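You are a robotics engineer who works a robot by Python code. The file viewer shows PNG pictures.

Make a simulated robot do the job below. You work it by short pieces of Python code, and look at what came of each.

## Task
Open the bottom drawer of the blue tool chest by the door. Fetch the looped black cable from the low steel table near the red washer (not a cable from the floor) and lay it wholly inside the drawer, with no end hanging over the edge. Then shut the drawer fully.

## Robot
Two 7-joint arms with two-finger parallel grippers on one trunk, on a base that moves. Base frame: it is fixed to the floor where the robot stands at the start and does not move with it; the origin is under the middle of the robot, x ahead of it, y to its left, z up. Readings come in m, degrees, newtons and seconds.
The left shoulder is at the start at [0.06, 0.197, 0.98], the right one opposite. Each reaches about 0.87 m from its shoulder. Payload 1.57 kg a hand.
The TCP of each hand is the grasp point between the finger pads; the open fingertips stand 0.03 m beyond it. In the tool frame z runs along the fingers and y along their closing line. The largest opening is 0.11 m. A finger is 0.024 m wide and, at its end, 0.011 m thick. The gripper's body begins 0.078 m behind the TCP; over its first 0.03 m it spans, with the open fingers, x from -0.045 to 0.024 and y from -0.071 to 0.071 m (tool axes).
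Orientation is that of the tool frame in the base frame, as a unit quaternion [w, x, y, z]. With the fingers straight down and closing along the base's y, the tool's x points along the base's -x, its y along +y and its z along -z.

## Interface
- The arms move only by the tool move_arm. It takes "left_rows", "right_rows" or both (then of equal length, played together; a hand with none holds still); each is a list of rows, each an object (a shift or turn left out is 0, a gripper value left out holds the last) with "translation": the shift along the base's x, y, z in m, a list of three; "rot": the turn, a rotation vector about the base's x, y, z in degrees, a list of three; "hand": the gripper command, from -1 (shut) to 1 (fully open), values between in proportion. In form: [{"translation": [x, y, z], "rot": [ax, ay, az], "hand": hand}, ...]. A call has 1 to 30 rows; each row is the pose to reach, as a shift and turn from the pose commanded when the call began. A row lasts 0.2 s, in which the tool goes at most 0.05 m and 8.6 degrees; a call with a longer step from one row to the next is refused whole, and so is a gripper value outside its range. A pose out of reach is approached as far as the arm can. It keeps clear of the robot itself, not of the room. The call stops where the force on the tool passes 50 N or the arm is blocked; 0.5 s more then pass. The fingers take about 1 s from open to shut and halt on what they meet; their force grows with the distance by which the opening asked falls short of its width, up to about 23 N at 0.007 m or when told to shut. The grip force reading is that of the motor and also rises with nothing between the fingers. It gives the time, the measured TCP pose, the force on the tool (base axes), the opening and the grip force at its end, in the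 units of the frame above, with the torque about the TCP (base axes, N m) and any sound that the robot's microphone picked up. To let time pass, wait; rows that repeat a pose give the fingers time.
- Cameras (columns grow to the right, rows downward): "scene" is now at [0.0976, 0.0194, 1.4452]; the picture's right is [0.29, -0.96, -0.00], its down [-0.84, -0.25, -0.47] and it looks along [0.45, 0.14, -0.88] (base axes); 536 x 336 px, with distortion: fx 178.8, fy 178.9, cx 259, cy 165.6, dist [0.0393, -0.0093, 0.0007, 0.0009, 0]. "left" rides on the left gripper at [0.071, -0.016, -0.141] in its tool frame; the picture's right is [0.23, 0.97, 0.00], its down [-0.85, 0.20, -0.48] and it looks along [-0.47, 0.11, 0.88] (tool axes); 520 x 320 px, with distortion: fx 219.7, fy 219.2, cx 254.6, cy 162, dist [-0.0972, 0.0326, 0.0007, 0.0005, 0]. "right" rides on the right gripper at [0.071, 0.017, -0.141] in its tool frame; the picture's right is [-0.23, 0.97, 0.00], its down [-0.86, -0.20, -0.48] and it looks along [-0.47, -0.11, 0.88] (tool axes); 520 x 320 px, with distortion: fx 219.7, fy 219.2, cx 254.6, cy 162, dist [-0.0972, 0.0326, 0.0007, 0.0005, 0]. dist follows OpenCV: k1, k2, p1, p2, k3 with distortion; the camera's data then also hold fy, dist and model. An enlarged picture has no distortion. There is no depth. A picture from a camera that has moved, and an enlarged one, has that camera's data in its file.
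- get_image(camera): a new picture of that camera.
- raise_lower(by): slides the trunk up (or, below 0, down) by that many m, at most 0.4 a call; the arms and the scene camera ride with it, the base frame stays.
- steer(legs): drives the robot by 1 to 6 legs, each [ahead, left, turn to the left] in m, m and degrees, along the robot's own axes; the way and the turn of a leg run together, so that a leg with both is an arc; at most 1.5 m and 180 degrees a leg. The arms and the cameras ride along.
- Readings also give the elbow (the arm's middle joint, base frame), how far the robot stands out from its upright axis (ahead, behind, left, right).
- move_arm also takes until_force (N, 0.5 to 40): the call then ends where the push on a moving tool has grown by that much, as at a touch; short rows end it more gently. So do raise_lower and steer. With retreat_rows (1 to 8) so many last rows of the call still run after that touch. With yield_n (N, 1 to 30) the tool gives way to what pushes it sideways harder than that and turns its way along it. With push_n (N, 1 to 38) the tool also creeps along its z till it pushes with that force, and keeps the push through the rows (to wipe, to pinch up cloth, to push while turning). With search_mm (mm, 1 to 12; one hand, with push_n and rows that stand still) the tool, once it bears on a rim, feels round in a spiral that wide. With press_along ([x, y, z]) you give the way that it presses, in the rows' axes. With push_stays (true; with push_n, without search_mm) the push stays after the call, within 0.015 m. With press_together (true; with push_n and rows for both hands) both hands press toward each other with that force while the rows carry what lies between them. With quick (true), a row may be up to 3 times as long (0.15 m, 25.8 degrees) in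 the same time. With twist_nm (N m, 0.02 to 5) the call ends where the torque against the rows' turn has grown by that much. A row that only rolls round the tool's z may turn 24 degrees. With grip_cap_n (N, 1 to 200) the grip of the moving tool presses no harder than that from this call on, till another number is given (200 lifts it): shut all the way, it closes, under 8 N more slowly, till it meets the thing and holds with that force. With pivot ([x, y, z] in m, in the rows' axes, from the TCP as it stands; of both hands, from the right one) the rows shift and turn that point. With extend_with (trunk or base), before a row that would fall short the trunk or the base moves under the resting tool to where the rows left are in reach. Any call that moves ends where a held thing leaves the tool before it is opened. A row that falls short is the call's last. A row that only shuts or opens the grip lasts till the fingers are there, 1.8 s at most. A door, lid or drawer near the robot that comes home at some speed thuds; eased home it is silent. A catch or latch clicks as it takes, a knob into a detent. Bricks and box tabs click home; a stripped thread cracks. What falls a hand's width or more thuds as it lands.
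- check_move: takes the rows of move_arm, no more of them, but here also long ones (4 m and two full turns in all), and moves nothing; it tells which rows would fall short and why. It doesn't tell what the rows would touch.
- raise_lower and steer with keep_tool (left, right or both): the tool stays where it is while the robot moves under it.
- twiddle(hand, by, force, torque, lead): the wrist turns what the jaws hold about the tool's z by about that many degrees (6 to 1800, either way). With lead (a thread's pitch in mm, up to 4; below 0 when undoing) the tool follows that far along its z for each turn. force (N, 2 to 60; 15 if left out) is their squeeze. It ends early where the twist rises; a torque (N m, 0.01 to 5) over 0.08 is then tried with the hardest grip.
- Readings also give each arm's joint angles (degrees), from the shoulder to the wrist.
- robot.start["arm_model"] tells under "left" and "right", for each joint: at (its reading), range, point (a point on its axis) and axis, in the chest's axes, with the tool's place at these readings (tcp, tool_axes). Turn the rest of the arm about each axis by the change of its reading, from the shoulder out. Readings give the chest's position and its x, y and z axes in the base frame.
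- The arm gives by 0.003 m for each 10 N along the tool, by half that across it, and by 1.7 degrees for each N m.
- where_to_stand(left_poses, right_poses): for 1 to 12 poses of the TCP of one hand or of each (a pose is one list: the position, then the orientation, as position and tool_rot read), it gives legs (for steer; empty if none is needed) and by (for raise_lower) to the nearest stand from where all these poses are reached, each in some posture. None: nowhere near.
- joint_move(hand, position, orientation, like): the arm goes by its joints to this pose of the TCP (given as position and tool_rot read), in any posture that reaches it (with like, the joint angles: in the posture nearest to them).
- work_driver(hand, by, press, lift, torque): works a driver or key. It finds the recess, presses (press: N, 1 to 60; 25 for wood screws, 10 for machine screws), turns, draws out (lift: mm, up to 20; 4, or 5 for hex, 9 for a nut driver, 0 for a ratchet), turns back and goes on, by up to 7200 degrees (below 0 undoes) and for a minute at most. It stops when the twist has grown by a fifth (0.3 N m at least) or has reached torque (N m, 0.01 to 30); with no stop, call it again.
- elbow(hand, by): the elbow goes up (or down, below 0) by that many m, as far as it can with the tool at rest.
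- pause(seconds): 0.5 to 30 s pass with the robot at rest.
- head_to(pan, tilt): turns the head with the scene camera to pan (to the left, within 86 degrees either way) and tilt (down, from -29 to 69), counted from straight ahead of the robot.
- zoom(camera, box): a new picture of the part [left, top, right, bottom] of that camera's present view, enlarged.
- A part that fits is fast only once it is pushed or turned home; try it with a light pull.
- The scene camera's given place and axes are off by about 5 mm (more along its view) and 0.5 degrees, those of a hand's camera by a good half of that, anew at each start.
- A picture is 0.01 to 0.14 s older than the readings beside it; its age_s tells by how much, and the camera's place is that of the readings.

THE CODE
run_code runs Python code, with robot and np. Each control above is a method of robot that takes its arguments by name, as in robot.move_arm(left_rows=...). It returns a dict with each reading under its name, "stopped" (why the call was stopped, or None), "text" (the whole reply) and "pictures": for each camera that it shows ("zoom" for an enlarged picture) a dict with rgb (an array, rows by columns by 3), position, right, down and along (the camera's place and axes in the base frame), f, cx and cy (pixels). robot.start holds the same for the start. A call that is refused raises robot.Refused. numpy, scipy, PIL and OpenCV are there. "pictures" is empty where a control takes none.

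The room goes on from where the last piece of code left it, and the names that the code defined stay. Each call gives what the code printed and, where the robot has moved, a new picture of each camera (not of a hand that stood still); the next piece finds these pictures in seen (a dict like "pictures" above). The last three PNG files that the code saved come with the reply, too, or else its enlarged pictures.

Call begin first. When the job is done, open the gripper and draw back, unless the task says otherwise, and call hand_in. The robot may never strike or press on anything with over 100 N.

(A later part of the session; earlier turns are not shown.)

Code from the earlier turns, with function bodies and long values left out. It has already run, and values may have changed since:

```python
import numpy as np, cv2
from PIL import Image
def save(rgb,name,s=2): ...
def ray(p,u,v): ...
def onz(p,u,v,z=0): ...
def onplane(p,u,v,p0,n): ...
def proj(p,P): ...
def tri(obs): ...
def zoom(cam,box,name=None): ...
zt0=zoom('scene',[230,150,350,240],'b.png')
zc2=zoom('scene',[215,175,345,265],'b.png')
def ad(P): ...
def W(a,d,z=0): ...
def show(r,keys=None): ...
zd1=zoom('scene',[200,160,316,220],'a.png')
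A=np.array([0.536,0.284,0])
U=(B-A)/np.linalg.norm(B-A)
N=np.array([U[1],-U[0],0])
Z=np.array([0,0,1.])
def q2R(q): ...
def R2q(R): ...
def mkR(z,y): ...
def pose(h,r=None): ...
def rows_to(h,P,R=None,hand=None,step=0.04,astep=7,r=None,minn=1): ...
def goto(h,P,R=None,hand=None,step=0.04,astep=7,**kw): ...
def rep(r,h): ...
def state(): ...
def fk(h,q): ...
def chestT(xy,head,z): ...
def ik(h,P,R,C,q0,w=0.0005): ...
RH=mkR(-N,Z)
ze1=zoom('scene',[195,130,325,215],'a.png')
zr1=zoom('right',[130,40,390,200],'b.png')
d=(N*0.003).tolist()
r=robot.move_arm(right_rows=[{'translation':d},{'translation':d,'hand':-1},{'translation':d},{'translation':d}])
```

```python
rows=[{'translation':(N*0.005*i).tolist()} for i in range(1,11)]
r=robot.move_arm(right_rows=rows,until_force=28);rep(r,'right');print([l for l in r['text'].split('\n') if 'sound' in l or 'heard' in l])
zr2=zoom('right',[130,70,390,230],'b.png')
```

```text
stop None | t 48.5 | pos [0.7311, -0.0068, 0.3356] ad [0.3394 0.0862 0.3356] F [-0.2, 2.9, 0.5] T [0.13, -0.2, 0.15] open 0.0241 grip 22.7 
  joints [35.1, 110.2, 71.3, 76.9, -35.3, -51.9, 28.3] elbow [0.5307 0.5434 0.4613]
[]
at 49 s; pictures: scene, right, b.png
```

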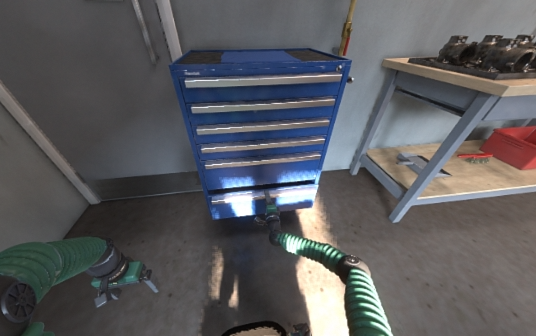

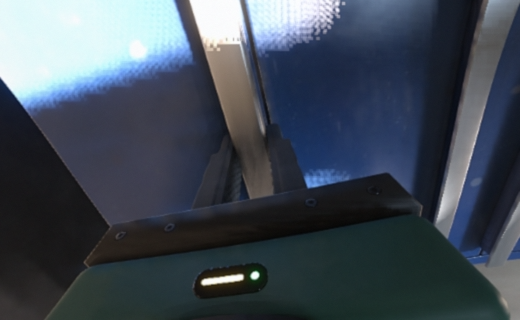

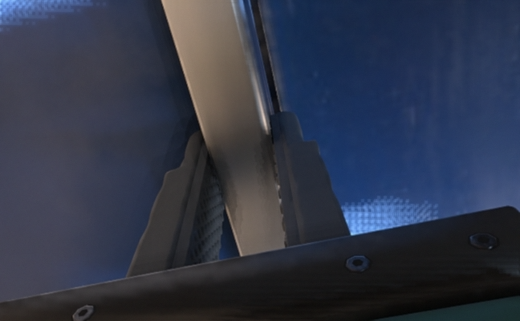

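```python
rows=[{'translation':(N*0.01*i).tolist()} for i in range(1,21)]
r=robot.move_arm(right_rows=rows,until_force=10);rep(r,'right')
if not r['stopped']:
    rows=[{'translation':(N*0.005*i).tolist()} for i in range(1,25)]
    print(robot.check_move(right_rows=rows)['text'])
    r=robot.move_arm(right_rows=rows,until_force=8);rep(r,'right')
```

```text
stop None | t 56.9 | pos [0.5985, -0.1561, 0.3369] ad [0.3404 0.2859 0.3369] F [-1.4, 5.4, 0.1] T [0.06, -0.19, 0.08] open 0.0241 grip 23.0 
  joints [58.8, 112.3, 53.7, 121.3, -43.5, -75.9, 16.4] elbow [0.6181 0.6262 0.4421]
every row is in reach
stop None | t 62.1 | pos [0.5166, -0.245, 0.3364] ad [0.3388 0.4067 0.3364] F [0.6, 4.3, -0.5] T [0.18, -0.18, 0.02] open 0.0241 grip 24.0 
  joints [66.5, 112.9, 35.6, 137.9, -56.9, -89.8, 12.3] elbow [0.6365 0.6685 0.4306]
at 62 s; pictures: scene, right
```

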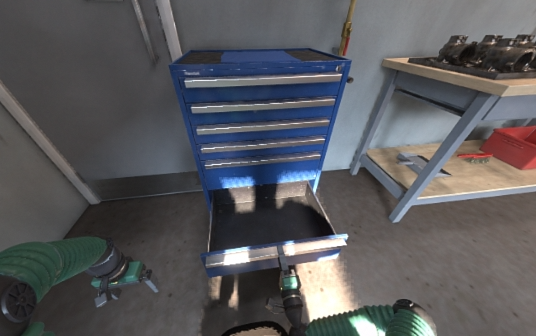

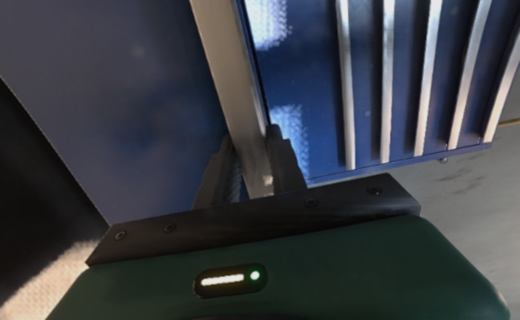

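```python
r=robot.move_arm(right_rows=[{'hand':0.1}]);rep(r,'right')
r=robot.steer(legs=[[-0.09,0,0]]);rep(r,'right');print(ad(r['robot x, y, heading'][:2]))
s3=robot.get_image(camera='scene')['pictures']['scene']
zf1=zoom('scene',[190,160,360,275],'a.png')
r=robot.raise_lower(by=0.4);rep(r,'right')
robot.head_to(pan=-8,tilt=50)
s4=robot.get_image(camera='scene')['pictures']['scene']
zf2=zoom('scene',[190,150,340,250],'b.png')
```

```text
stop None | t 63.3 | pos [0.5178, -0.2452, 0.3376] ad [0.3398 0.4061 0.3376] F [0.2, 0.7, 0.9] T [0.02, 0.01, 0.01] open 0.0609 grip 0.0 
  joints [66.5, 112.9, 35.7, 138.0, -56.8, -89.9, 12.3] elbow [0.6365 0.6685 0.4306]
stop None | t 64.6 | pos [0.4584, -0.3123, 0.3373] ad [0.3404 0.4957 0.3373] F [-0.7, -0.4, 0.2] T [0.01, 0.02, -0.01] open 0.0609 grip 0.1 
  joints [66.5, 112.9, 35.7, 138.0, -56.8, -89.9, 12.3] elbow [0.636  0.7586 0.4319]
[0.1941 0.9473 0.    ]
stop None | t 70.0 | pos [0.459, -0.3106, 0.737] ad [0.3397 0.494  0.737 ] F [0.0, -0.4, -0.5] T [0.0, 0.02, -0.03] open 0.0609 grip 0.1 
  joints [66.3, 112.9, 35.7, 138.0, -56.7, -90.0, 12.2] elbow [0.6401 0.7584 0.8338]
at 71 s; pictures: scene, right, left, a.png, b.png
```

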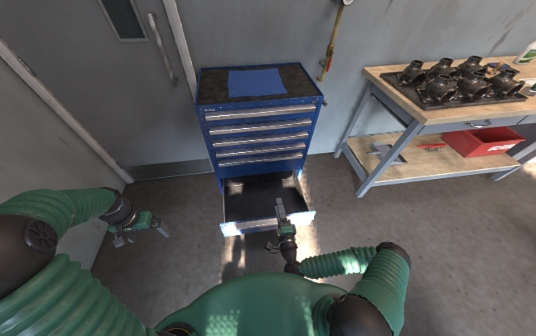

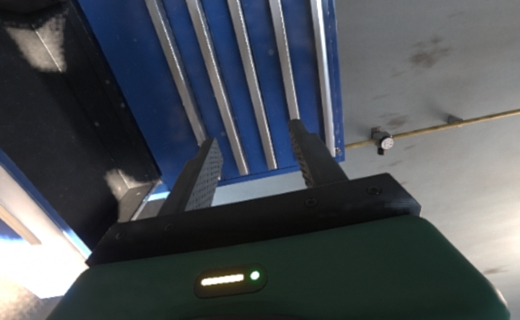

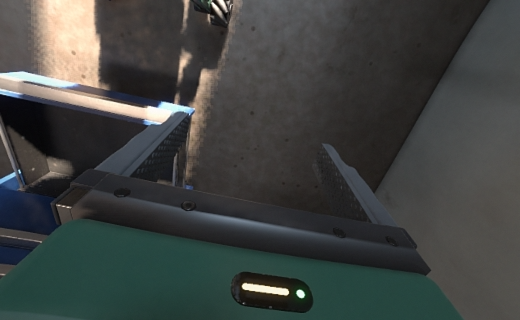

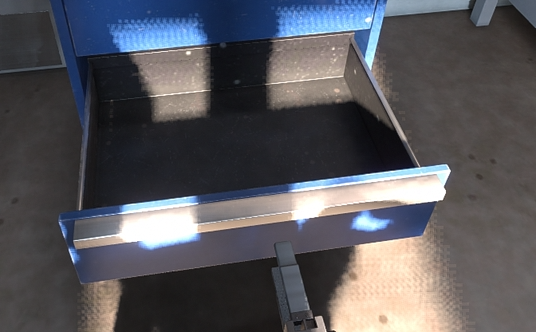

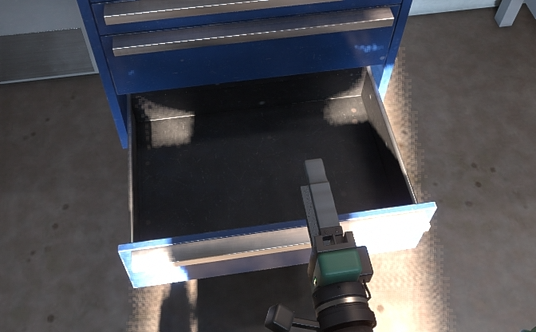

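```python
for nm,o in dict(FL=[(zf1,59,215),(zf2,118,245)],FR=[(zf1,449,165),(zf2,435,202)],floorBR=[(zf1,345,76),(zf2,361,96)],floorBL=[(zf1,100,102),(zf2,145,121)],sideR=[(zf1,418,167),(zf2,414,203)],sideL=[(zf1,79,210),(zf2,134,242)]).items():
    X,e=tri(o);print(nm,X,ad(X),np.round(e,4))
def rbase(r=None):
    r=r or state();x,y,h=r['robot x, y, heading'];h=np.radians(h)
    return np.array([x,y,0]),np.array([np.cos(h),np.sin(h),0]),np.array([-np.sin(h),np.cos(h),0])
o,fw,lf=rbase()
RD=mkR(-Z,lf)
Pr=o+0.42*fw-0.2*lf+0.75*Z
print(robot.check_move(right_rows=rows_to('right',Pr,RD))['text'])
r=goto('right',Pr,RD,hand=1);rep(r,'right')
r=goto('left',o+0.40*fw+0.24*lf+0.78*Z,RD);rep(r,'left');print(r['stands out'])
robot.head_to(pan=-86,tilt=45)
```

```text
FL [0.3178 0.0068 0.3433] [0.0227 0.3521 0.3433] [0.0005 0.0005]
FR [ 0.7827 -0.4155  0.3552] [0.6507 0.356  0.3552] [0.0008 0.0008]
floorBR [ 1.0305 -0.1088  0.1784] [ 0.6303 -0.0378  0.1784] [0.0011 0.0011]
floorBL [0.5977 0.2709 0.1836] [ 0.0546 -0.0315  0.1836] [0.0102 0.0102]
sideR [ 0.7669 -0.3789  0.331 ] [0.6145 0.3392 0.331 ] [0.003 0.003]
sideL [ 0.3395 -0.0171  0.3549] [0.0548 0.3554 0.3549] [0.0004 0.0004]
right hand would fall short: row 4, 5, 6, 7, 8, 9, 10, 11, 12, 13, 14, 15, 16, 17, 18 (row 4: joint 4 at its end (1 is at the shoulder); short by 0.005 m and 8.0 degrees; another posture of the arm reaches the last pose; with extend_with the robot looks for a place from which the rows are in reach)
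stop None | t 74.7 | pos [0.4629, -0.3213, 0.7374] ad [0.3498 0.4994 0.7374] F [0.2, -0.1, -1.2] T [0.01, 0.01, 0.01] open 0.1098 grip 0.0 
  joints [68.7, 95.2, 37.4, 146.9, -41.9, -76.9, 9.0] elbow [0.6708 0.7548 0.9238]
stop None | t 76.5 | pos [0.1357, -0.0942, 0.78] ad [-0.0454  0.5488  0.78  ] F [-0.5, -0.8, 0.2] T [-0.02, 0.02, 0.04] open 0.1101 grip 0.0 
  joints [11.3, 19.6, 4.3, 126.1, -2.7, 34.4, -5.0] elbow [-0.0264  0.7518  1.2615]
[0.49, 0.317, 0.312, 0.544]
at 78 s; pictures: scene, right, left
```

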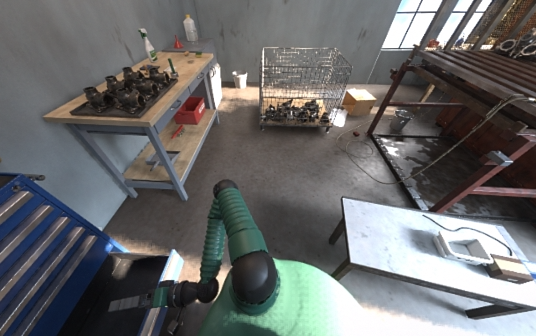

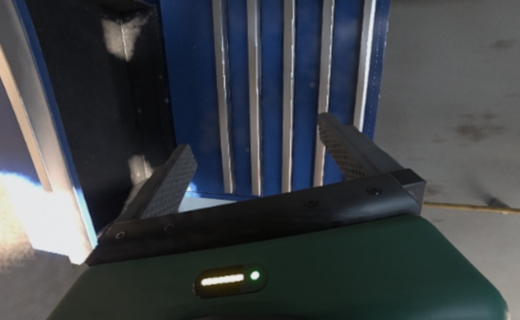

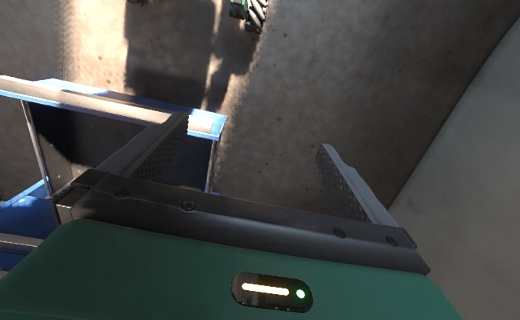

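```python
s5=robot.get_image(camera='scene')['pictures']['scene']
zg1=zoom('scene',[405,200,536,300],'a.png')
def safe_goto(h,P,R=None,hand=None,**kw):
    rows=rows_to(h,P,R,hand,kw.pop('step',0.04),kw.pop('astep',7))
    t=robot.check_move(**{h+'_rows':rows})['text']
    if 'every row is in reach' not in t: print('NOT MOVED:',t); return None
    r=robot.move_arm(**{h+'_rows':rows},**kw);rep(r,h);return r
safe_goto('right',o+0.58*fw-0.17*lf+0.70*Z)
safe_goto('right',o+0.50*fw-0.2*lf+0.62*Z,RD)
```

```text
stop None | t 80.1 | pos [0.5623, -0.2335, 0.7006] ad [0.3651 0.3676 0.7006] F [-0.3, 0.2, 0.7] T [0.01, 0.02, 0.01] open 0.1098 grip 0.0 
  joints [59.9, 96.9, 48.9, 121.3, -34.1, -60.1, 17.7] elbow [0.6451 0.7106 0.9206]
stop None | t 84.0 | pos [0.5288, -0.309, 0.6182] ad [0.3906 0.4462 0.6182] F [-0.3, 0.7, -0.1] T [0.0, -0.01, 0.0] open 0.1098 grip 0.0 
  joints [4.0, 55.4, 5.4, 99.5, -10.3, 25.6, 8.2] elbow [0.4112 0.6106 1.1276]
at 84 s; pictures: scene, right, a.png
```

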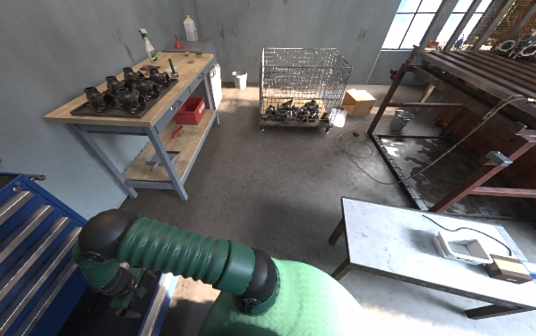

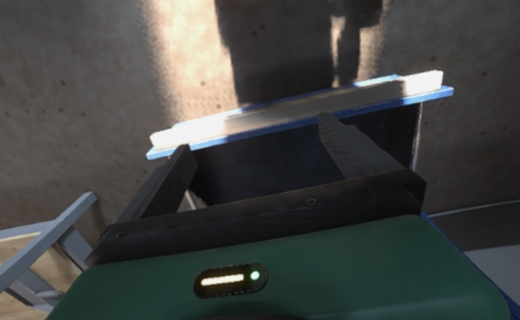

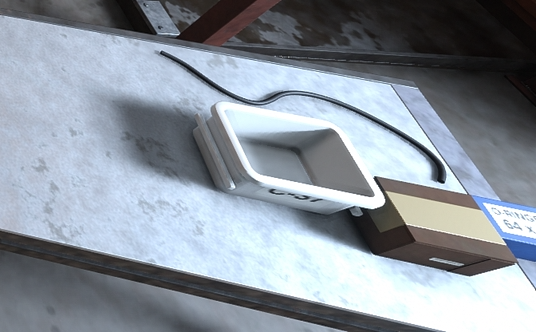

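```python
for nm,ob in dict(c1=[(zt0,80,200),(s5,341,197)],c2=[(zt0,175,301),(s5,349,263)],c4=[(zt0,318,105),(zg1,417,87)],end1=[(zt0,225,148),(zg1,161,53)],tub=[(zt0,258,150),(zg1,216,103)]).items():
    X,e=tri(ob);print(nm,X,ad(X),np.round(e,4))
for q in [(80,200),(175,301),(429,168),(318,105)]: print(ad(onz(zt0,*q,0.47)))
print([ad(onz(zg1,*q,0.475)) for q in [(161,53),(210,83),(258,103),(290,93),(350,108),(410,140),(441,165),(441,182)]])
print('stand',[ad(onz(s5,*q)) for q in [(367,134),(421,213),(445,207)]])
```

```text
c1 [ 0.3562 -1.457   0.4531] [1.0287 1.416  0.4531] [0.007 0.007]
c2 [ 0.0933 -1.1367  0.452 ] [0.6192 1.3531 0.452 ] [0.0061 0.0061]
c4 [-0.3256 -2.0341  0.4437] [0.9066 2.3009 0.4437] [0.0021 0.0021]
end1 [-0.019  -1.7416  0.4476] [0.9395 1.8784 0.4476] [0.0035 0.0035]
tub [-0.1038 -1.6454  0.5069] [0.8122 1.8634 0.5069] [0.0046 0.0046]
[1.0054 1.4079 0.47  ]
[0.6035 1.3456 0.47  ]
[0.4739 2.1858 0.47  ]
[0.8815 2.2622 0.47  ]
[array([0.923 , 1.8486, 0.475 ]), array([0.8687, 1.9016, 0.475 ]), array([0.8366, 1.9609, 0.475 ]), array([0.8596, 2.0278, 0.475 ]), array([0.8389, 2.1101, 0.475 ]), array([0.7888, 2.1659, 0.475 ]), array([0.7503, 2.1816, 0.475 ]), array([0.7229, 2.1591, 0.475 ])]
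stand [array([2.4717, 2.2483, 0.    ]), array([1.2529, 2.2973, 0.    ]), array([1.3363, 2.5455, 0.    ])]
at 84 s; pictures: none, as the robot has not moved
```

```python
zg2=zoom('scene',[320,110,470,220],'a.png')
def topdown(ps,arange,drange,z=0,res=0.005,name='td.png',grid=0.25):
    aa=np.arange(arange[0],arange[1],res);dd=np.arange(drange[0],drange[1],res)
    Ag,Dg=np.meshgrid(aa,dd);P=A+Ag[...,None]*U+Dg[...,None]*N+z*Z
    out=np.zeros(Ag.shape+(3,),np.uint8)
    for p in ps:
        uv=proj(p,P.reshape(-1,3)).reshape(Ag.shape+(2,)).astype(np.float32)
        Pc=(P-np.array(p['position']));zc=Pc@np.array(p['along']);cosv=zc/np.linalg.norm(Pc,axis=-1)
        h,w=p['rgb'].shape[:2]
        ok=(cosv>0.45)&(uv[...,0]>=0)&(uv[...,0]<w-1)&(uv[...,1]>=0)&(uv[...,1]<h-1)
        im=cv2.remap(p['rgb'],uv[...,0],uv[...,1],cv2.INTER_CUBIC);out[ok]=im[ok]
    if grid:
        for a in np.arange(np.ceil(arange[0]/grid)*grid,arange[1],grid):
            x=int(round((a-arange[0])/res));cv2.line(out,(x,0),(x,12),(255,255,0),1);cv2.putText(out,'%.2f'%a,(x+2,22),0,0.35,(255,255,0))
            for d in np.arange(np.ceil(drange[0]/grid)*grid,drange[1],grid):
                cv2.circle(out,(x,int(round((d-drange[0])/res))),1,(255,0,0),-1)
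        for d in np.arange(np.ceil(drange[0]/grid)*grid,drange[1],grid):
            y=int(round((d-drange[0])/res));cv2.line(out,(0,y),(12,y),(255,255,0),1);cv2.putText(out,'%.2f'%d,(14,y+4),0,0.35,(255,255,0))
    Image.fromarray(out).save(name);return out
topdown([s5,zg2],(0,3.2),(-0.2,3),0,0.004,'b.png');
```

```text
at 84 s; pictures: a.png, b.png
```

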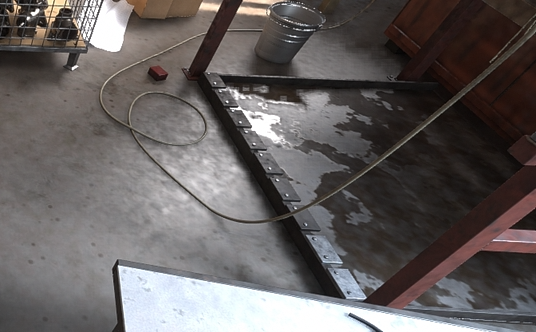

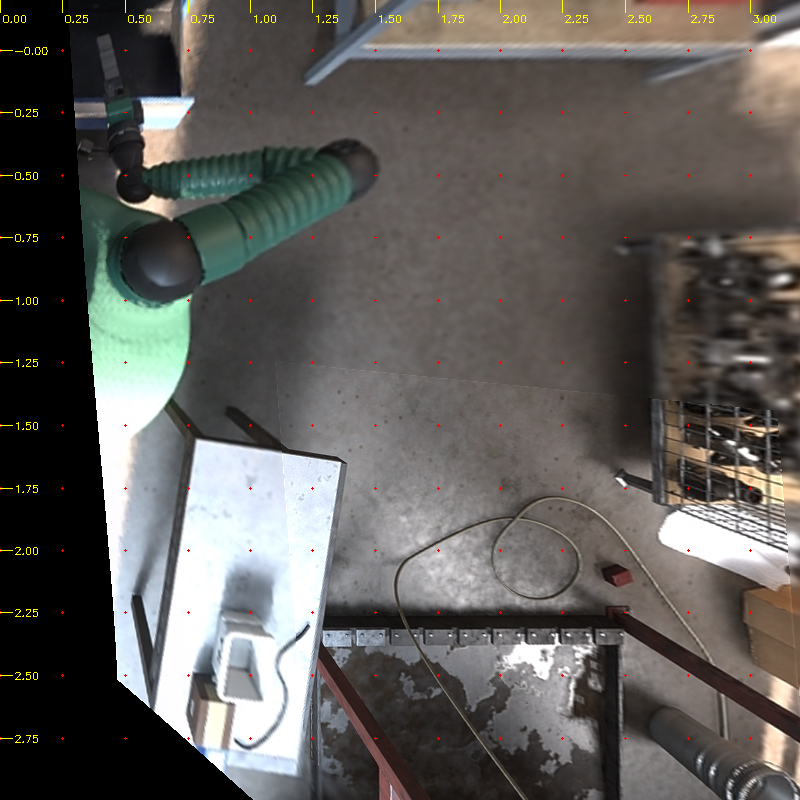

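```python
safe_goto('right',o+0.42*fw-0.22*lf+0.76*Z,RD)
def leg_to(a,d,head=None,r=None):
    r=r or state();o,fw,lf=rbase(r);v=W(a,d)-o
    h0=r['robot x, y, heading'][2]
    t=0 if head is None else (head-h0+180)%360-180
    return [float(v@fw),float(v@lf),float(t)]
def where(r): print(r['stopped'],r['robot x, y, heading'],ad(r['robot x, y, heading'][:2]),r['stands out'])
r=robot.steer(legs=[[0,0,-90]]);where(r)
robot.head_to(pan=0,tilt=55)
r=robot.steer(legs=[leg_to(0.5,0.88)]);where(r)
r=robot.steer(legs=[leg_to(1.48,0.9)]);where(r)
r=robot.steer(legs=[[0,0,-90]]);where(r)
robot.head_to(pan=-10,tilt=50)
s6=robot.get_image(camera='scene')['pictures']['scene'];save(s6['rgb'],'a.png')
```

```text
stop None | t 86.0 | pos [0.4908, -0.3843, 0.7589] ad [0.4126 0.5276 0.7589] F [0.5, -0.5, 0.8] T [0.0, 0.04, -0.01] open 0.1098 grip 0.1 
  joints [10.9, 25.4, 8.9, 122.8, -7.2, 32.1, 3.1] elbow [0.4188 0.7228 1.2445]
None [0.0481, -0.5492, -40.7] [0.1932 0.946  0.    ] [0.466, 0.323, 0.313, 0.291]
None [0.3225, -0.7086, -40.6] [0.5039 0.8814 0.    ] [0.465, 0.322, 0.313, 0.298]
None [1.0398, -1.3693, -40.2] [1.479  0.8942 0.    ] [0.465, 0.33, 0.313, 0.302]
None [1.0366, -1.3723, -130.6] [1.4787 0.8986 0.    ] [0.466, 0.329, 0.313, 0.295]
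at 106 s; pictures: scene, right, left, a.png
```

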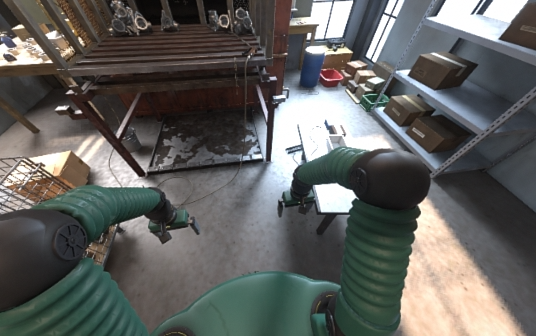

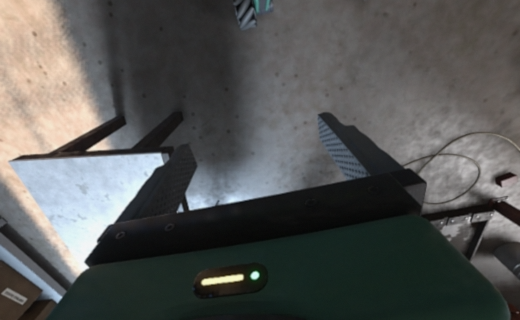

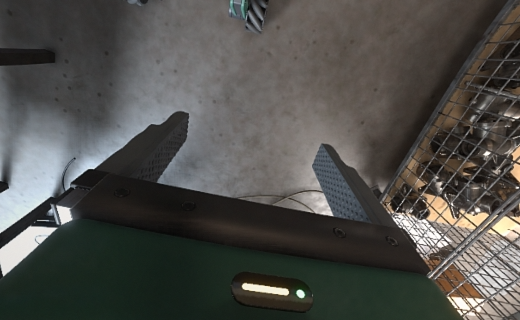

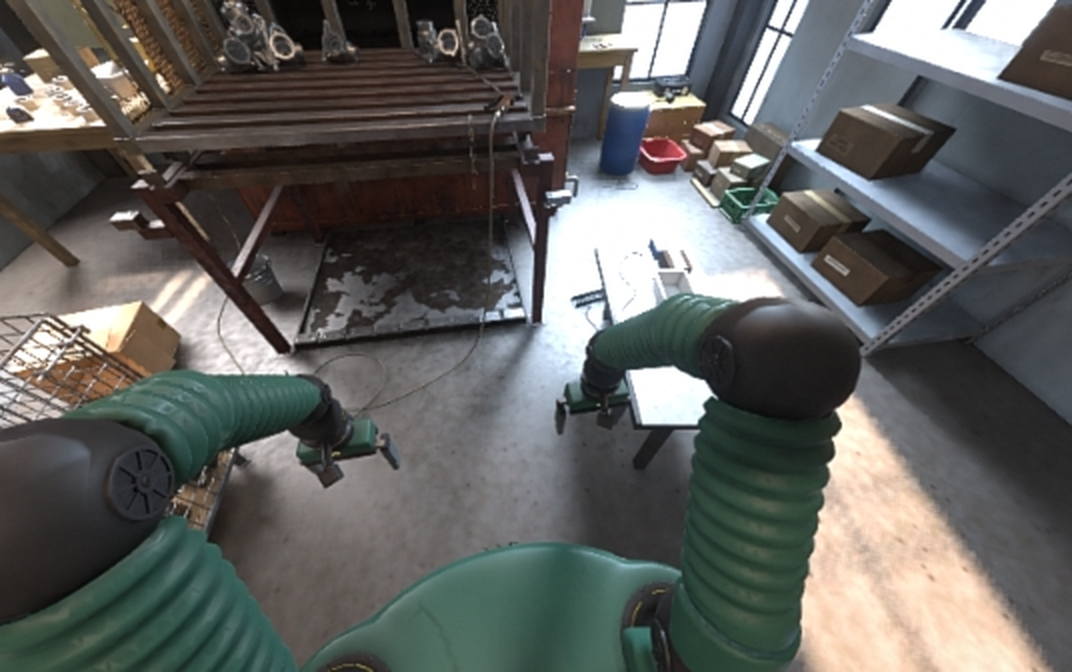

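```python
zh1=zoom('scene',[240,60,370,180],'a.png')
r=robot.steer(legs=[[0,0,-45]]);where(r)
r=robot.steer(legs=[leg_to(1.46,1.25)]);where(r)
robot.head_to(pan=0,tilt=52)
s7=robot.get_image(camera='scene')['pictures']['scene'];save(s7['rgb'],'b.png')
topdown([s6,s7],(0.2,2.4),(0.9,2.8),0,0.003,'c.png');
```

```text
None [1.0383, -1.3685, -176.7] [1.4774 0.8946 0.    ] [0.466, 0.33, 0.313, 0.302]
None [0.7901, -1.6261, -177.1] [1.4647 1.2521 0.    ] [0.466, 0.329, 0.314, 0.296]
at 113 s; pictures: scene, right, left, a.png, b.png, c.png
```

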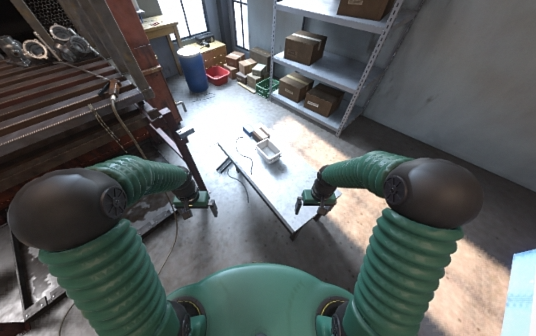

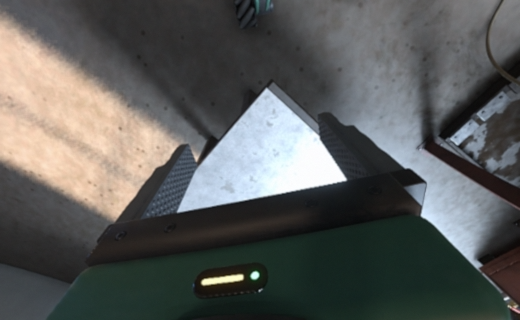

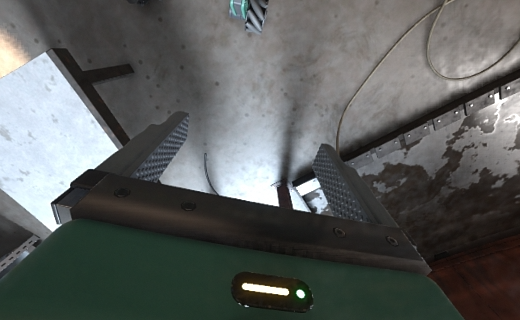

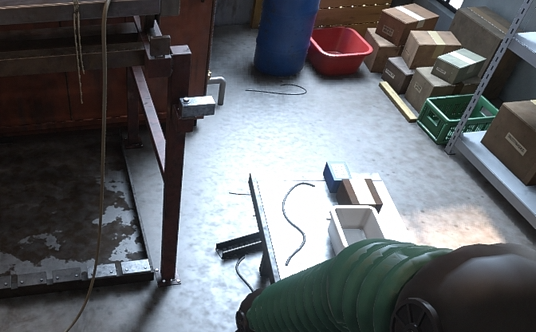

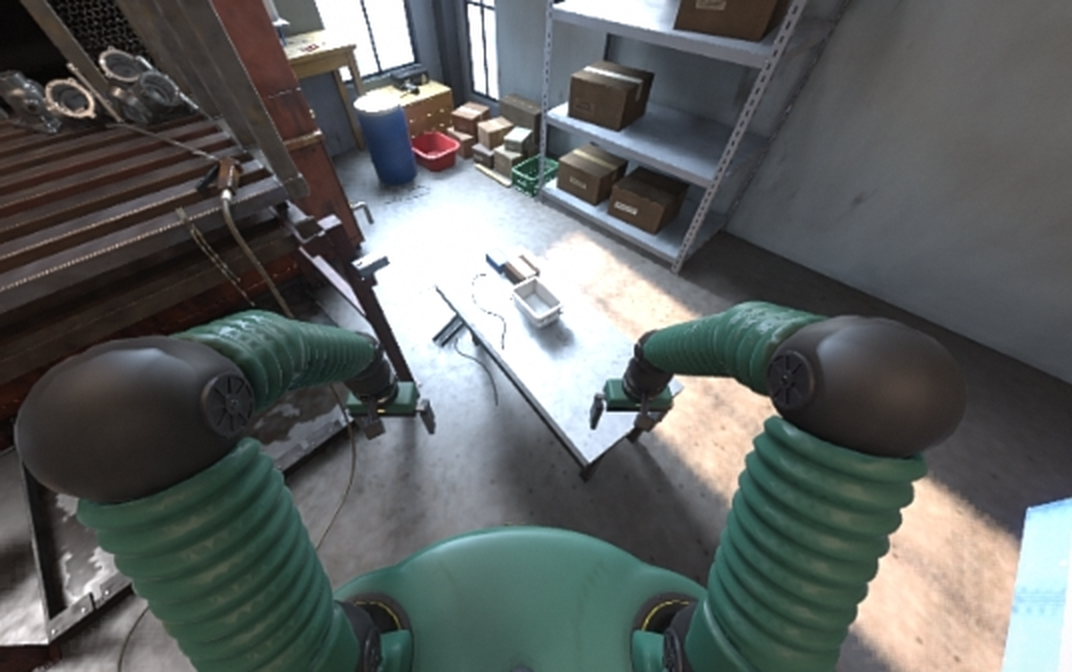

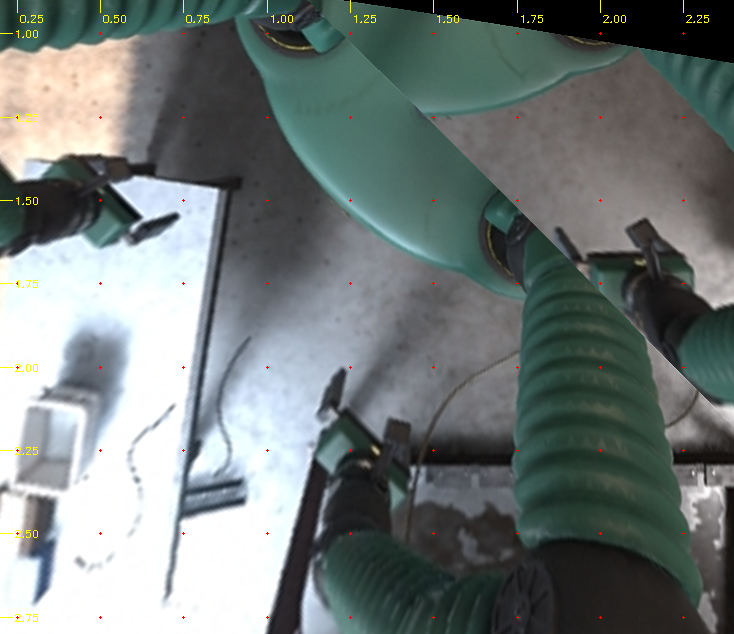

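```python
zi1=zoom('scene',[205,115,305,185],'a.png')
for nm,ob in dict(switch=[(s6,284,98),(s7,193,130)],basket=[(s6,271,60),(s7,153,95)],post=[(s6,276,78),(s7,168,110)]).items():
    X,e=tri(ob);print(nm,X,ad(X),np.round(e,4))
```

```text
switch [-0.0324 -2.0279  0.8186] [1.1207 2.1005 0.8186] [0.0035 0.0035]
basket [ 0.0256 -2.1083  1.0488] [1.2176 2.1215 1.0488] [0.0049 0.0049]
post [-0.0952 -2.1509  0.8935] [1.1562 2.234  0.8935] [0.0004 0.0004]
at 113 s; pictures: a.png
```

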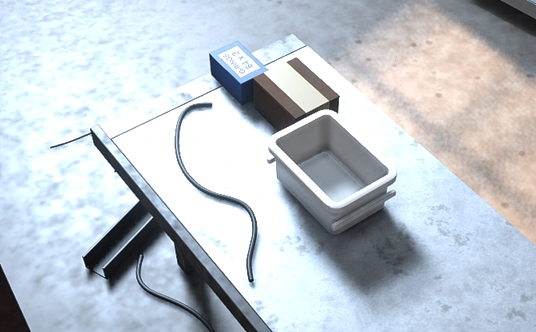

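```python
for nm,ob in dict(end1=[(zi1,251,280),(zg1,161,53),(zh1,287,264),(zt0,225,148)],end2=[(zi1,211,105),(zg1,441,182),(zh1,314,185)]).items():
    X,e=tri(ob);print(nm,X,ad(X),np.round(e,4))
pts=[(251,280),(250,258),(254,235),(251,212),(235,201),(212,194),(193,181),(180,162),(176,140),(180,118),(192,107),(211,105)]
cab=np.array([onz(zi1,*q,0.455) for q in pts]);print(np.array([ad(c) for c in cab])[:,:2]);L=np.r_[0,np.cumsum(np.linalg.norm(np.diff(cab,axis=0),axis=1))];print(L)
print('edge',ad(onz(zi1,91,130,0.45)),ad(onz(zi1,250,331,0.45)),ad(onz(s7,292,234,0.45)))
r=robot.steer(legs=[[0,0,-50]]);where(r)
r=robot.steer(legs=[leg_to(1.43,1.55,131)]);where(r)
robot.head_to(pan=35,tilt=58)
s8=robot.get_image(camera='scene')['pictures']['scene'];save(s8['rgb'],'b.png')
```

```text
end1 [-0.0178 -1.7256  0.4601] [0.9297 1.8657 0.4601] [0.0014 0.0041 0.002  0.0037]
end2 [-0.375  -1.8245  0.461 ] [0.7299 2.1779 0.461 ] [0.0026 0.0009 0.0033]
[[0.9268 1.8671]
 [0.9008 1.8969]
 [0.8671 1.924 ]
 [0.8396 1.9597]
 [0.842  1.9933]
 [0.8578 2.029 ]
 [0.861  2.0704]
 [0.8491 2.116 ]
 [0.8218 2.1583]
 [0.7837 2.193 ]
 [0.752  2.1989]
 [0.7258 2.1799]]
[0.     0.0395 0.0827 0.1278 0.1614 0.2005 0.242  0.2892 0.3395 0.391
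 0.4233 0.4557]
edge [0.9046 2.28   0.45  ] [0.9846 1.808  0.45  ] [1.0403 1.423  0.45  ]
None [0.786, -1.6273, 133.2] [1.4624 1.2558 0.    ] [0.466, 0.327, 0.313, 0.305]
None [0.5655, -1.8183, 130.9] [1.4258 1.5452 0.    ] [0.466, 0.328, 0.317, 0.297]
at 120 s; pictures: scene, right, left, b.png
```

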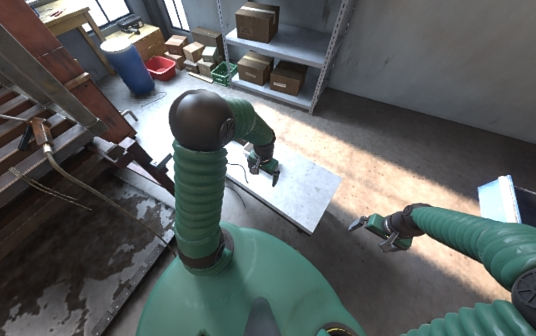

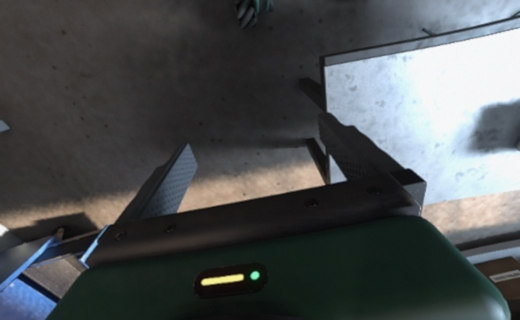

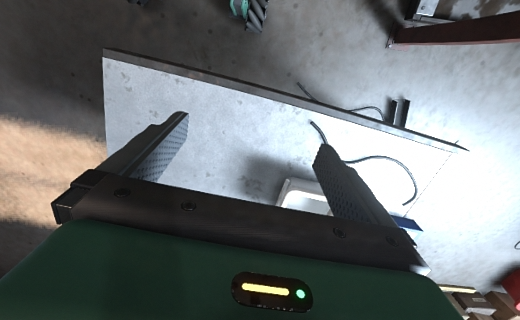

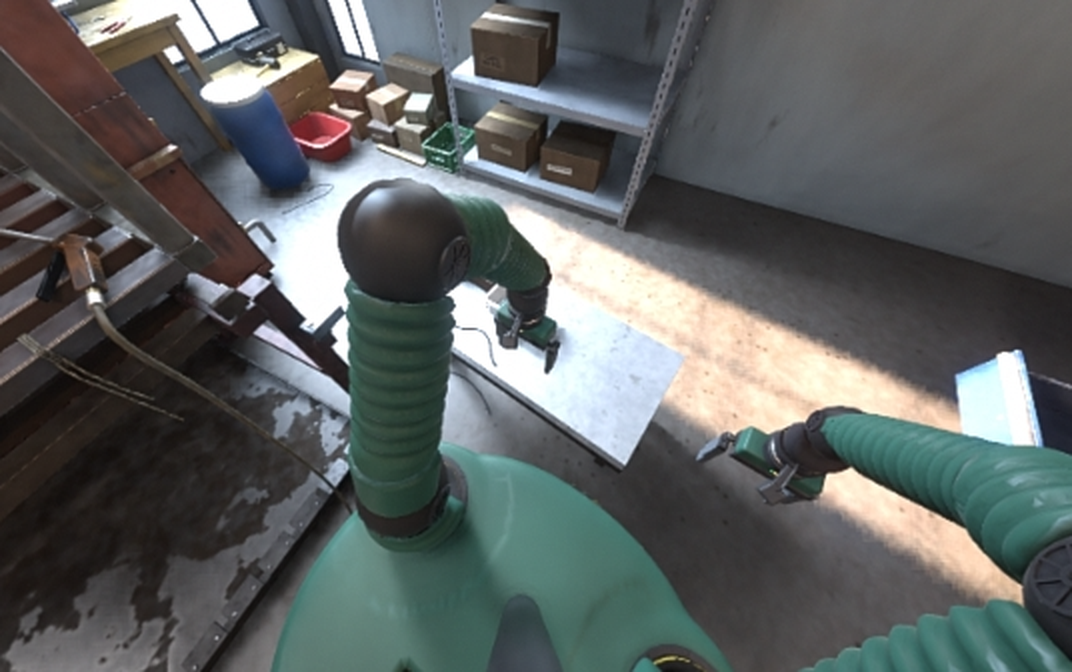

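```python
r=robot.raise_lower(by=-0.17);rep(r,'left');rep(r,'right')
RG=mkR(-Z,U)
C=(np.array(r['chest position']),np.array(r['chest axes']).T);q=np.array(r['left_joint angles'])
for P in [W(0.93,1.85,0.62),W(0.86,2.05,0.60),W(0.86,2.05,0.483)]:
    q,e,pp=ik('left',P,RG,C,q);print(np.round(q),round(e,4),ad(pp[3]),ad(pp[5]))
r=safe_goto('left',W(0.90,1.88,0.62),RG,hand=0)
```

```text
stop None | t 122.8 | pos [0.1182, -1.6742, 0.6106] ad [0.9966 1.7366 0.6106] F [-0.4, -0.3, 0.5] T [-0.02, 0.02, 0.0] open 0.1101 grip 0.0 
  joints [11.8, 19.8, 4.6, 126.0, -2.7, 34.3, -5.2] elbow [1.203  1.7416 1.0924]
stop None | t 122.8 | pos [0.4523, -1.3599, 0.5901] ad [1.0354 1.2796 0.5901] F [-0.5, 0.2, -0.4] T [-0.01, 0.02, 0.02] open 0.1098 grip 0.0 
  joints [10.9, 25.5, 9.0, 122.5, -7.3, 32.4, 3.2] elbow [1.2299 1.2976 1.075 ]
[  8.  31. -19. 106.  14.  45.  63.] 0.0 [1.1501 1.7489 1.0588] [0.9301 1.8501 0.863 ]
[ 33.  59. -17.  59.  16.  65.  49.] 0.0001 [1.0891 1.8647 0.9442] [0.8602 2.0499 0.843 ]
[ 34.  71. -15.  56.  17.  55.  49.] 0.0 [1.071  1.8785 0.8778] [0.86   2.0501 0.726 ]
stop None | t 126.5 | pos [-0.048, -1.7165, 0.6201] ad [0.9012 1.8791 0.6201] F [-0.2, 0.1, 0.4] T [-0.01, 0.01, 0.01] open 0.0548 grip 0.0 
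  joints [10.9, 36.4, -19.6, 97.1, 15.1, 49.2, 60.5] elbow [1.1302 1.7588 1.042 ]
at 127 s; pictures: scene, right, left
```

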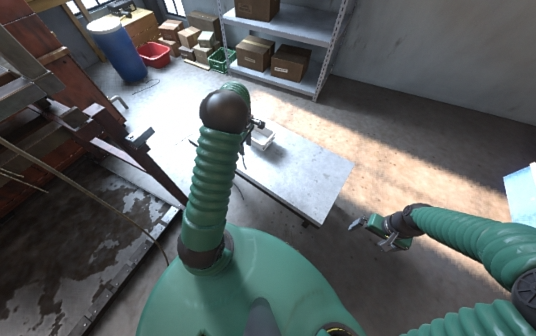

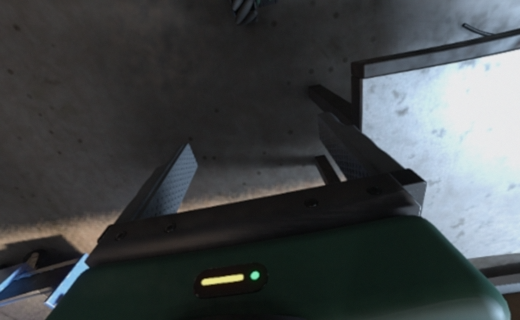

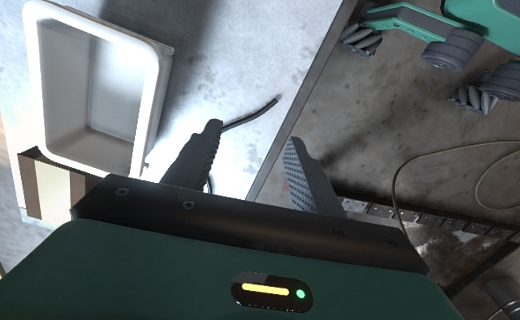

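```python
hl0=seen['left']
r=safe_goto('left',W(0.86,2.0,0.60),RG,step=0.02)
hl1=robot.get_image(camera='left')['pictures']['left']
r=safe_goto('left',W(0.86,2.055,0.56),RG,step=0.02)
hl2=robot.get_image(camera='left')['pictures']['left']
save(hl1['rgb'],'a.png');save(hl2['rgb'],'b.png')
```

```text
stop None | t 129.4 | pos [-0.1605, -1.7809, 0.5981] ad [0.8604 2.0021 0.5981] F [0.3, 0.0, -0.1] T [0.0, -0.01, 0.02] open 0.0548 grip 0.1 
  joints [25.7, 52.8, -18.6, 70.2, 17.1, 59.5, 51.2] elbow [1.0908 1.8292 0.9778]
stop None | t 131.2 | pos [-0.1966, -1.8187, 0.5598] ad [0.8588 2.0544 0.5598] F [0.3, 0.1, -0.6] T [0.01, -0.03, 0.05] open 0.0548 grip 0.1 
  joints [32.3, 62.4, -17.7, 58.5, 17.9, 61.4, 47.7] elbow [1.0805 1.8699 0.9244]
at 131 s; pictures: scene, left, a.png, b.png
```

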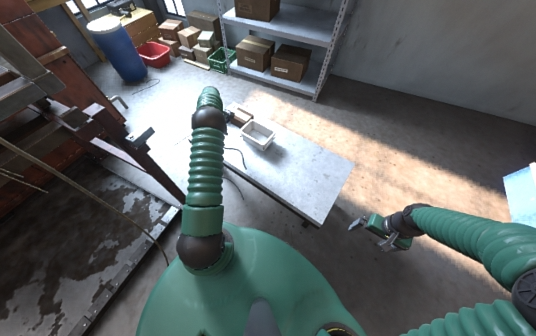

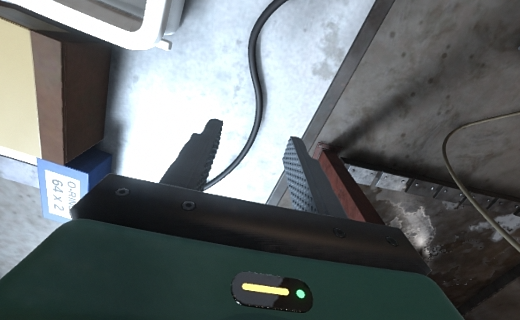

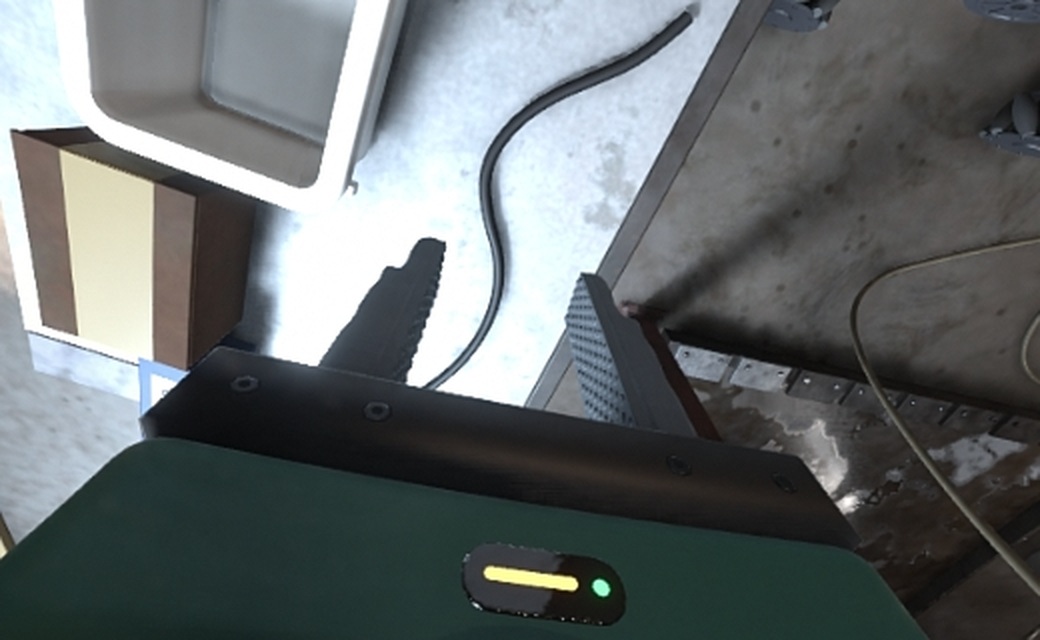

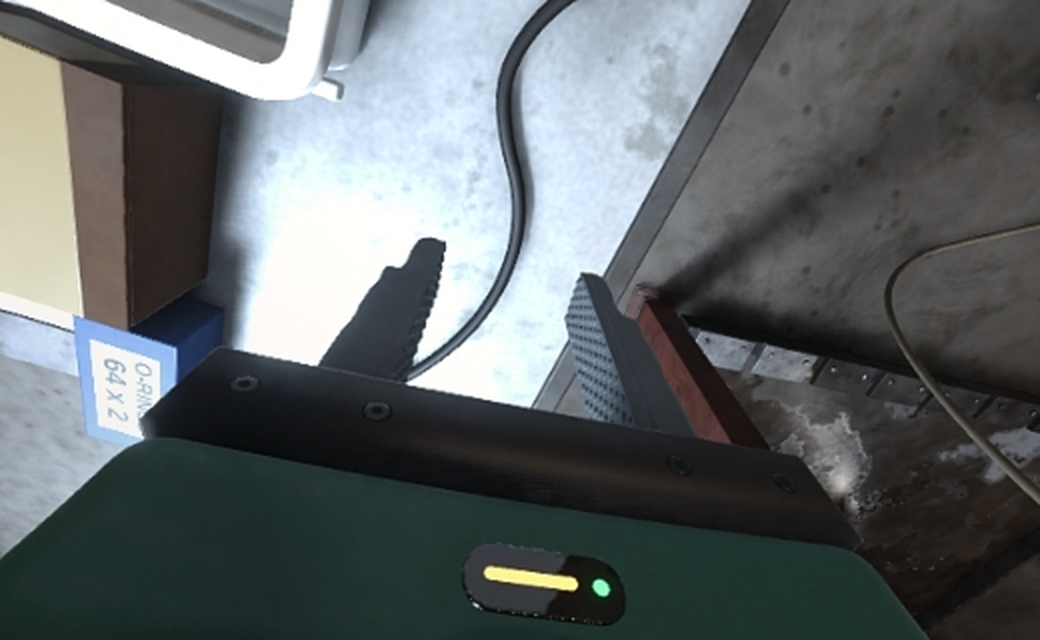

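```python
X,e=tri([(hl0,276,100),(hl1,344,9),(zi1,251,280)]);print(ad(X),e)
for q in [(505,80),(505,130),(518,180),(518,230),(503,285),(470,328)]:
    print(ad(onz(hl2,q[0]/2,q[1]/2,0.456)))
print('width',np.linalg.norm(onz(hl2,510/2,180/2,0.456)-onz(hl2,526/2,180/2,0.456)))
print('tub',ad(onz(hl2,342/2,92/2,0.50)),ad(onz(hl2,310/2,88/2,0.52)))
```

```text
[0.9296 1.8686 0.4561] [0.0015296778162201304, 0.0022059214371194014, 0.0030472035309156128]
[0.8396 1.9779 0.456 ]
[0.845  2.0011 0.456 ]
[0.8577 2.0246 0.456 ]
[0.8643 2.052  0.456 ]
[0.8636 2.0874 0.456 ]
[0.8496 2.1215 0.456 ]
width 0.008717887998275619
tub [0.7746 1.9976 0.5   ] [0.7692 1.9972 0.52  ]
at 131 s; pictures: none, as the robot has not moved
```

```python
r=safe_goto('left',W(0.864,2.055,0.50),RG,hand=-0.25,step=0.015)
r=goto('left',W(0.864,2.055,0.474),RG,step=0.002,until_force=2.5);rep(r,'left')
zl=zoom('left',[170,70,340,190],'a.png')
```

```text
stop None | t 133.1 | pos [-0.1924, -1.8221, 0.5018] ad [0.8642 2.0541 0.5018] F [0.2, 1.4, -1.0] T [-0.01, 0.01, 0.0] open 0.0408 grip 0.0 
  joints [33.0, 68.1, -16.6, 58.9, 18.9, 55.3, 46.9] elbow [1.0718 1.8764 0.8965]
stop stopped in row 14 (left hand): the force on the tool changed by as much as was asked; the commanded pose now lies on the row's line, as far along as the tool got | t 137.0 | pos [-0.1945, -1.8225, 0.4805] ad [0.8629 2.0558 0.4805] F [-0.2, 0.3, 0.3] T [0.0, 0.02, -0.03] open 0.0408 grip 0.1 
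  joints [33.5, 71.3, -16.3, 56.5, 19.1, 54.3, 47.0] elbow [1.0687 1.8787 0.8779]
at 137 s; pictures: scene, left, a.png
```

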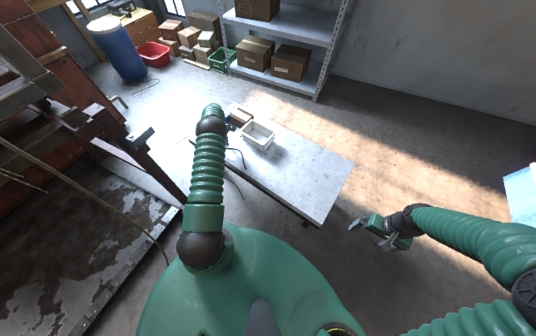

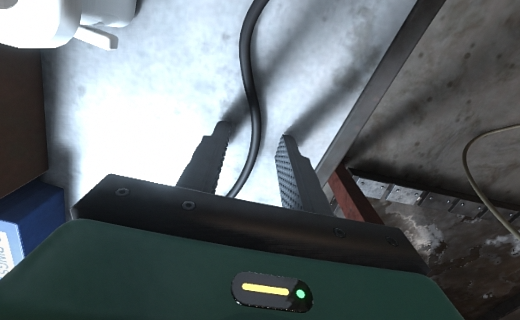

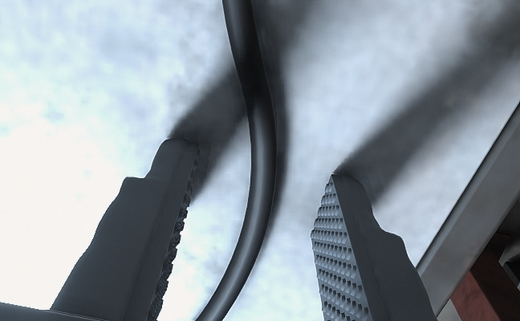

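```python
r=robot.move_arm(left_rows=[{'hand':-1}],grip_cap_n=16);rep(r,'left')
r=robot.pause(seconds=0.6);rep(r,'left')
zl=zoom('left',[170,70,340,190],'a.png')
r=robot.move_arm(left_rows=[{'translation':[0,0,0.005*i]} for i in range(1,7)]);rep(r,'left')
zl=zoom('left',[170,70,340,190],'b.png')
```

```text
stop None | t 138.3 | pos [-0.1933, -1.824, 0.48] ad [0.8648 2.0561 0.48  ] F [-0.2, 0.3, 1.0] T [-0.02, 0.0, 0.0] open 0.0077 grip 14.6 
  joints [33.4, 70.5, -16.1, 58.2, 19.3, 53.0, 46.6] elbow [1.0728 1.8765 0.8826]
stop None | t 138.9 | pos [-0.1933, -1.824, 0.48] ad [0.8648 2.0561 0.48  ] F [0.5, 0.1, 0.1] T [0.02, -0.02, -0.01] open 0.0077 grip 13.9 
  joints [33.4, 70.5, -16.2, 58.2, 19.2, 53.0, 46.7] elbow [1.0728 1.8765 0.8826]
stop None | t 140.4 | pos [-0.1934, -1.8223, 0.5097] ad [0.8636 2.0549 0.5097] F [0.5, -0.1, -0.3] T [0.02, 0.0, 0.01] open 0.0076 grip 18.1 
  joints [33.0, 66.9, -16.6, 59.7, 18.8, 55.2, 46.7] elbow [1.0748 1.8739 0.9024]
at 140 s; pictures: scene, left, a.png, b.png
```

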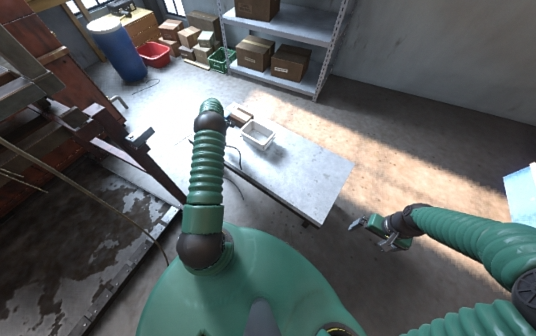

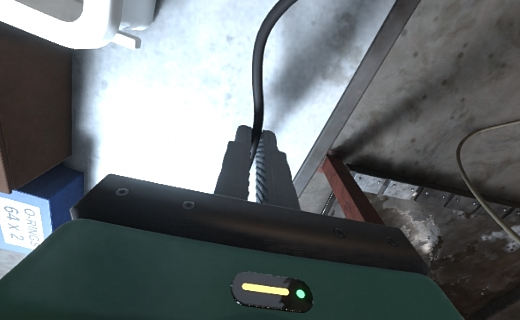

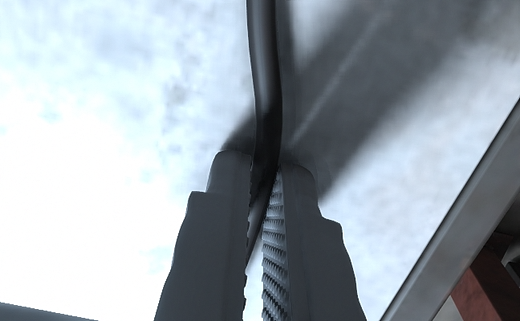

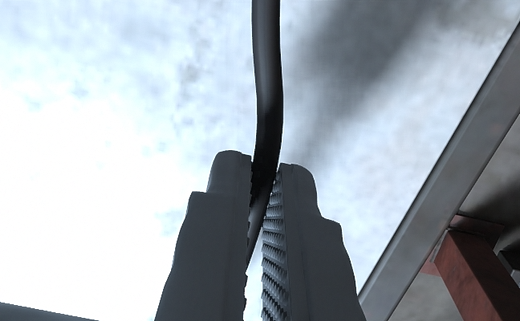

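```python
r=robot.move_arm(left_rows=[{'translation':[0,0,0.01*i]} for i in range(1,9)]);rep(r,'left')
r=robot.raise_lower(by=0.17);rep(r,'left')
zs=zoom('scene',[170,90,300,200],'a.png')
```

```text
stop None | t 142.4 | pos [-0.1928, -1.8213, 0.5904] ad [0.8634 2.0538 0.5904] F [0.6, 0.1, -0.3] T [0.0, 0.01, 0.02] open 0.0075 grip 18.3 
  joints [32.2, 58.3, -18.0, 60.8, 17.4, 62.7, 47.4] elbow [1.0873 1.8651 0.9467]
stop None | t 145.1 | pos [-0.1952, -1.8219, 0.7582] ad [0.862  2.0558 0.7582] F [0.7, -0.3, 0.0] T [-0.01, -0.01, 0.0] open 0.0075 grip 17.8 
  joints [32.0, 58.6, -18.6, 60.6, 18.0, 62.9, 47.1] elbow [1.0863 1.8625 1.1153]
at 145 s; pictures: scene, right, left, a.png
```

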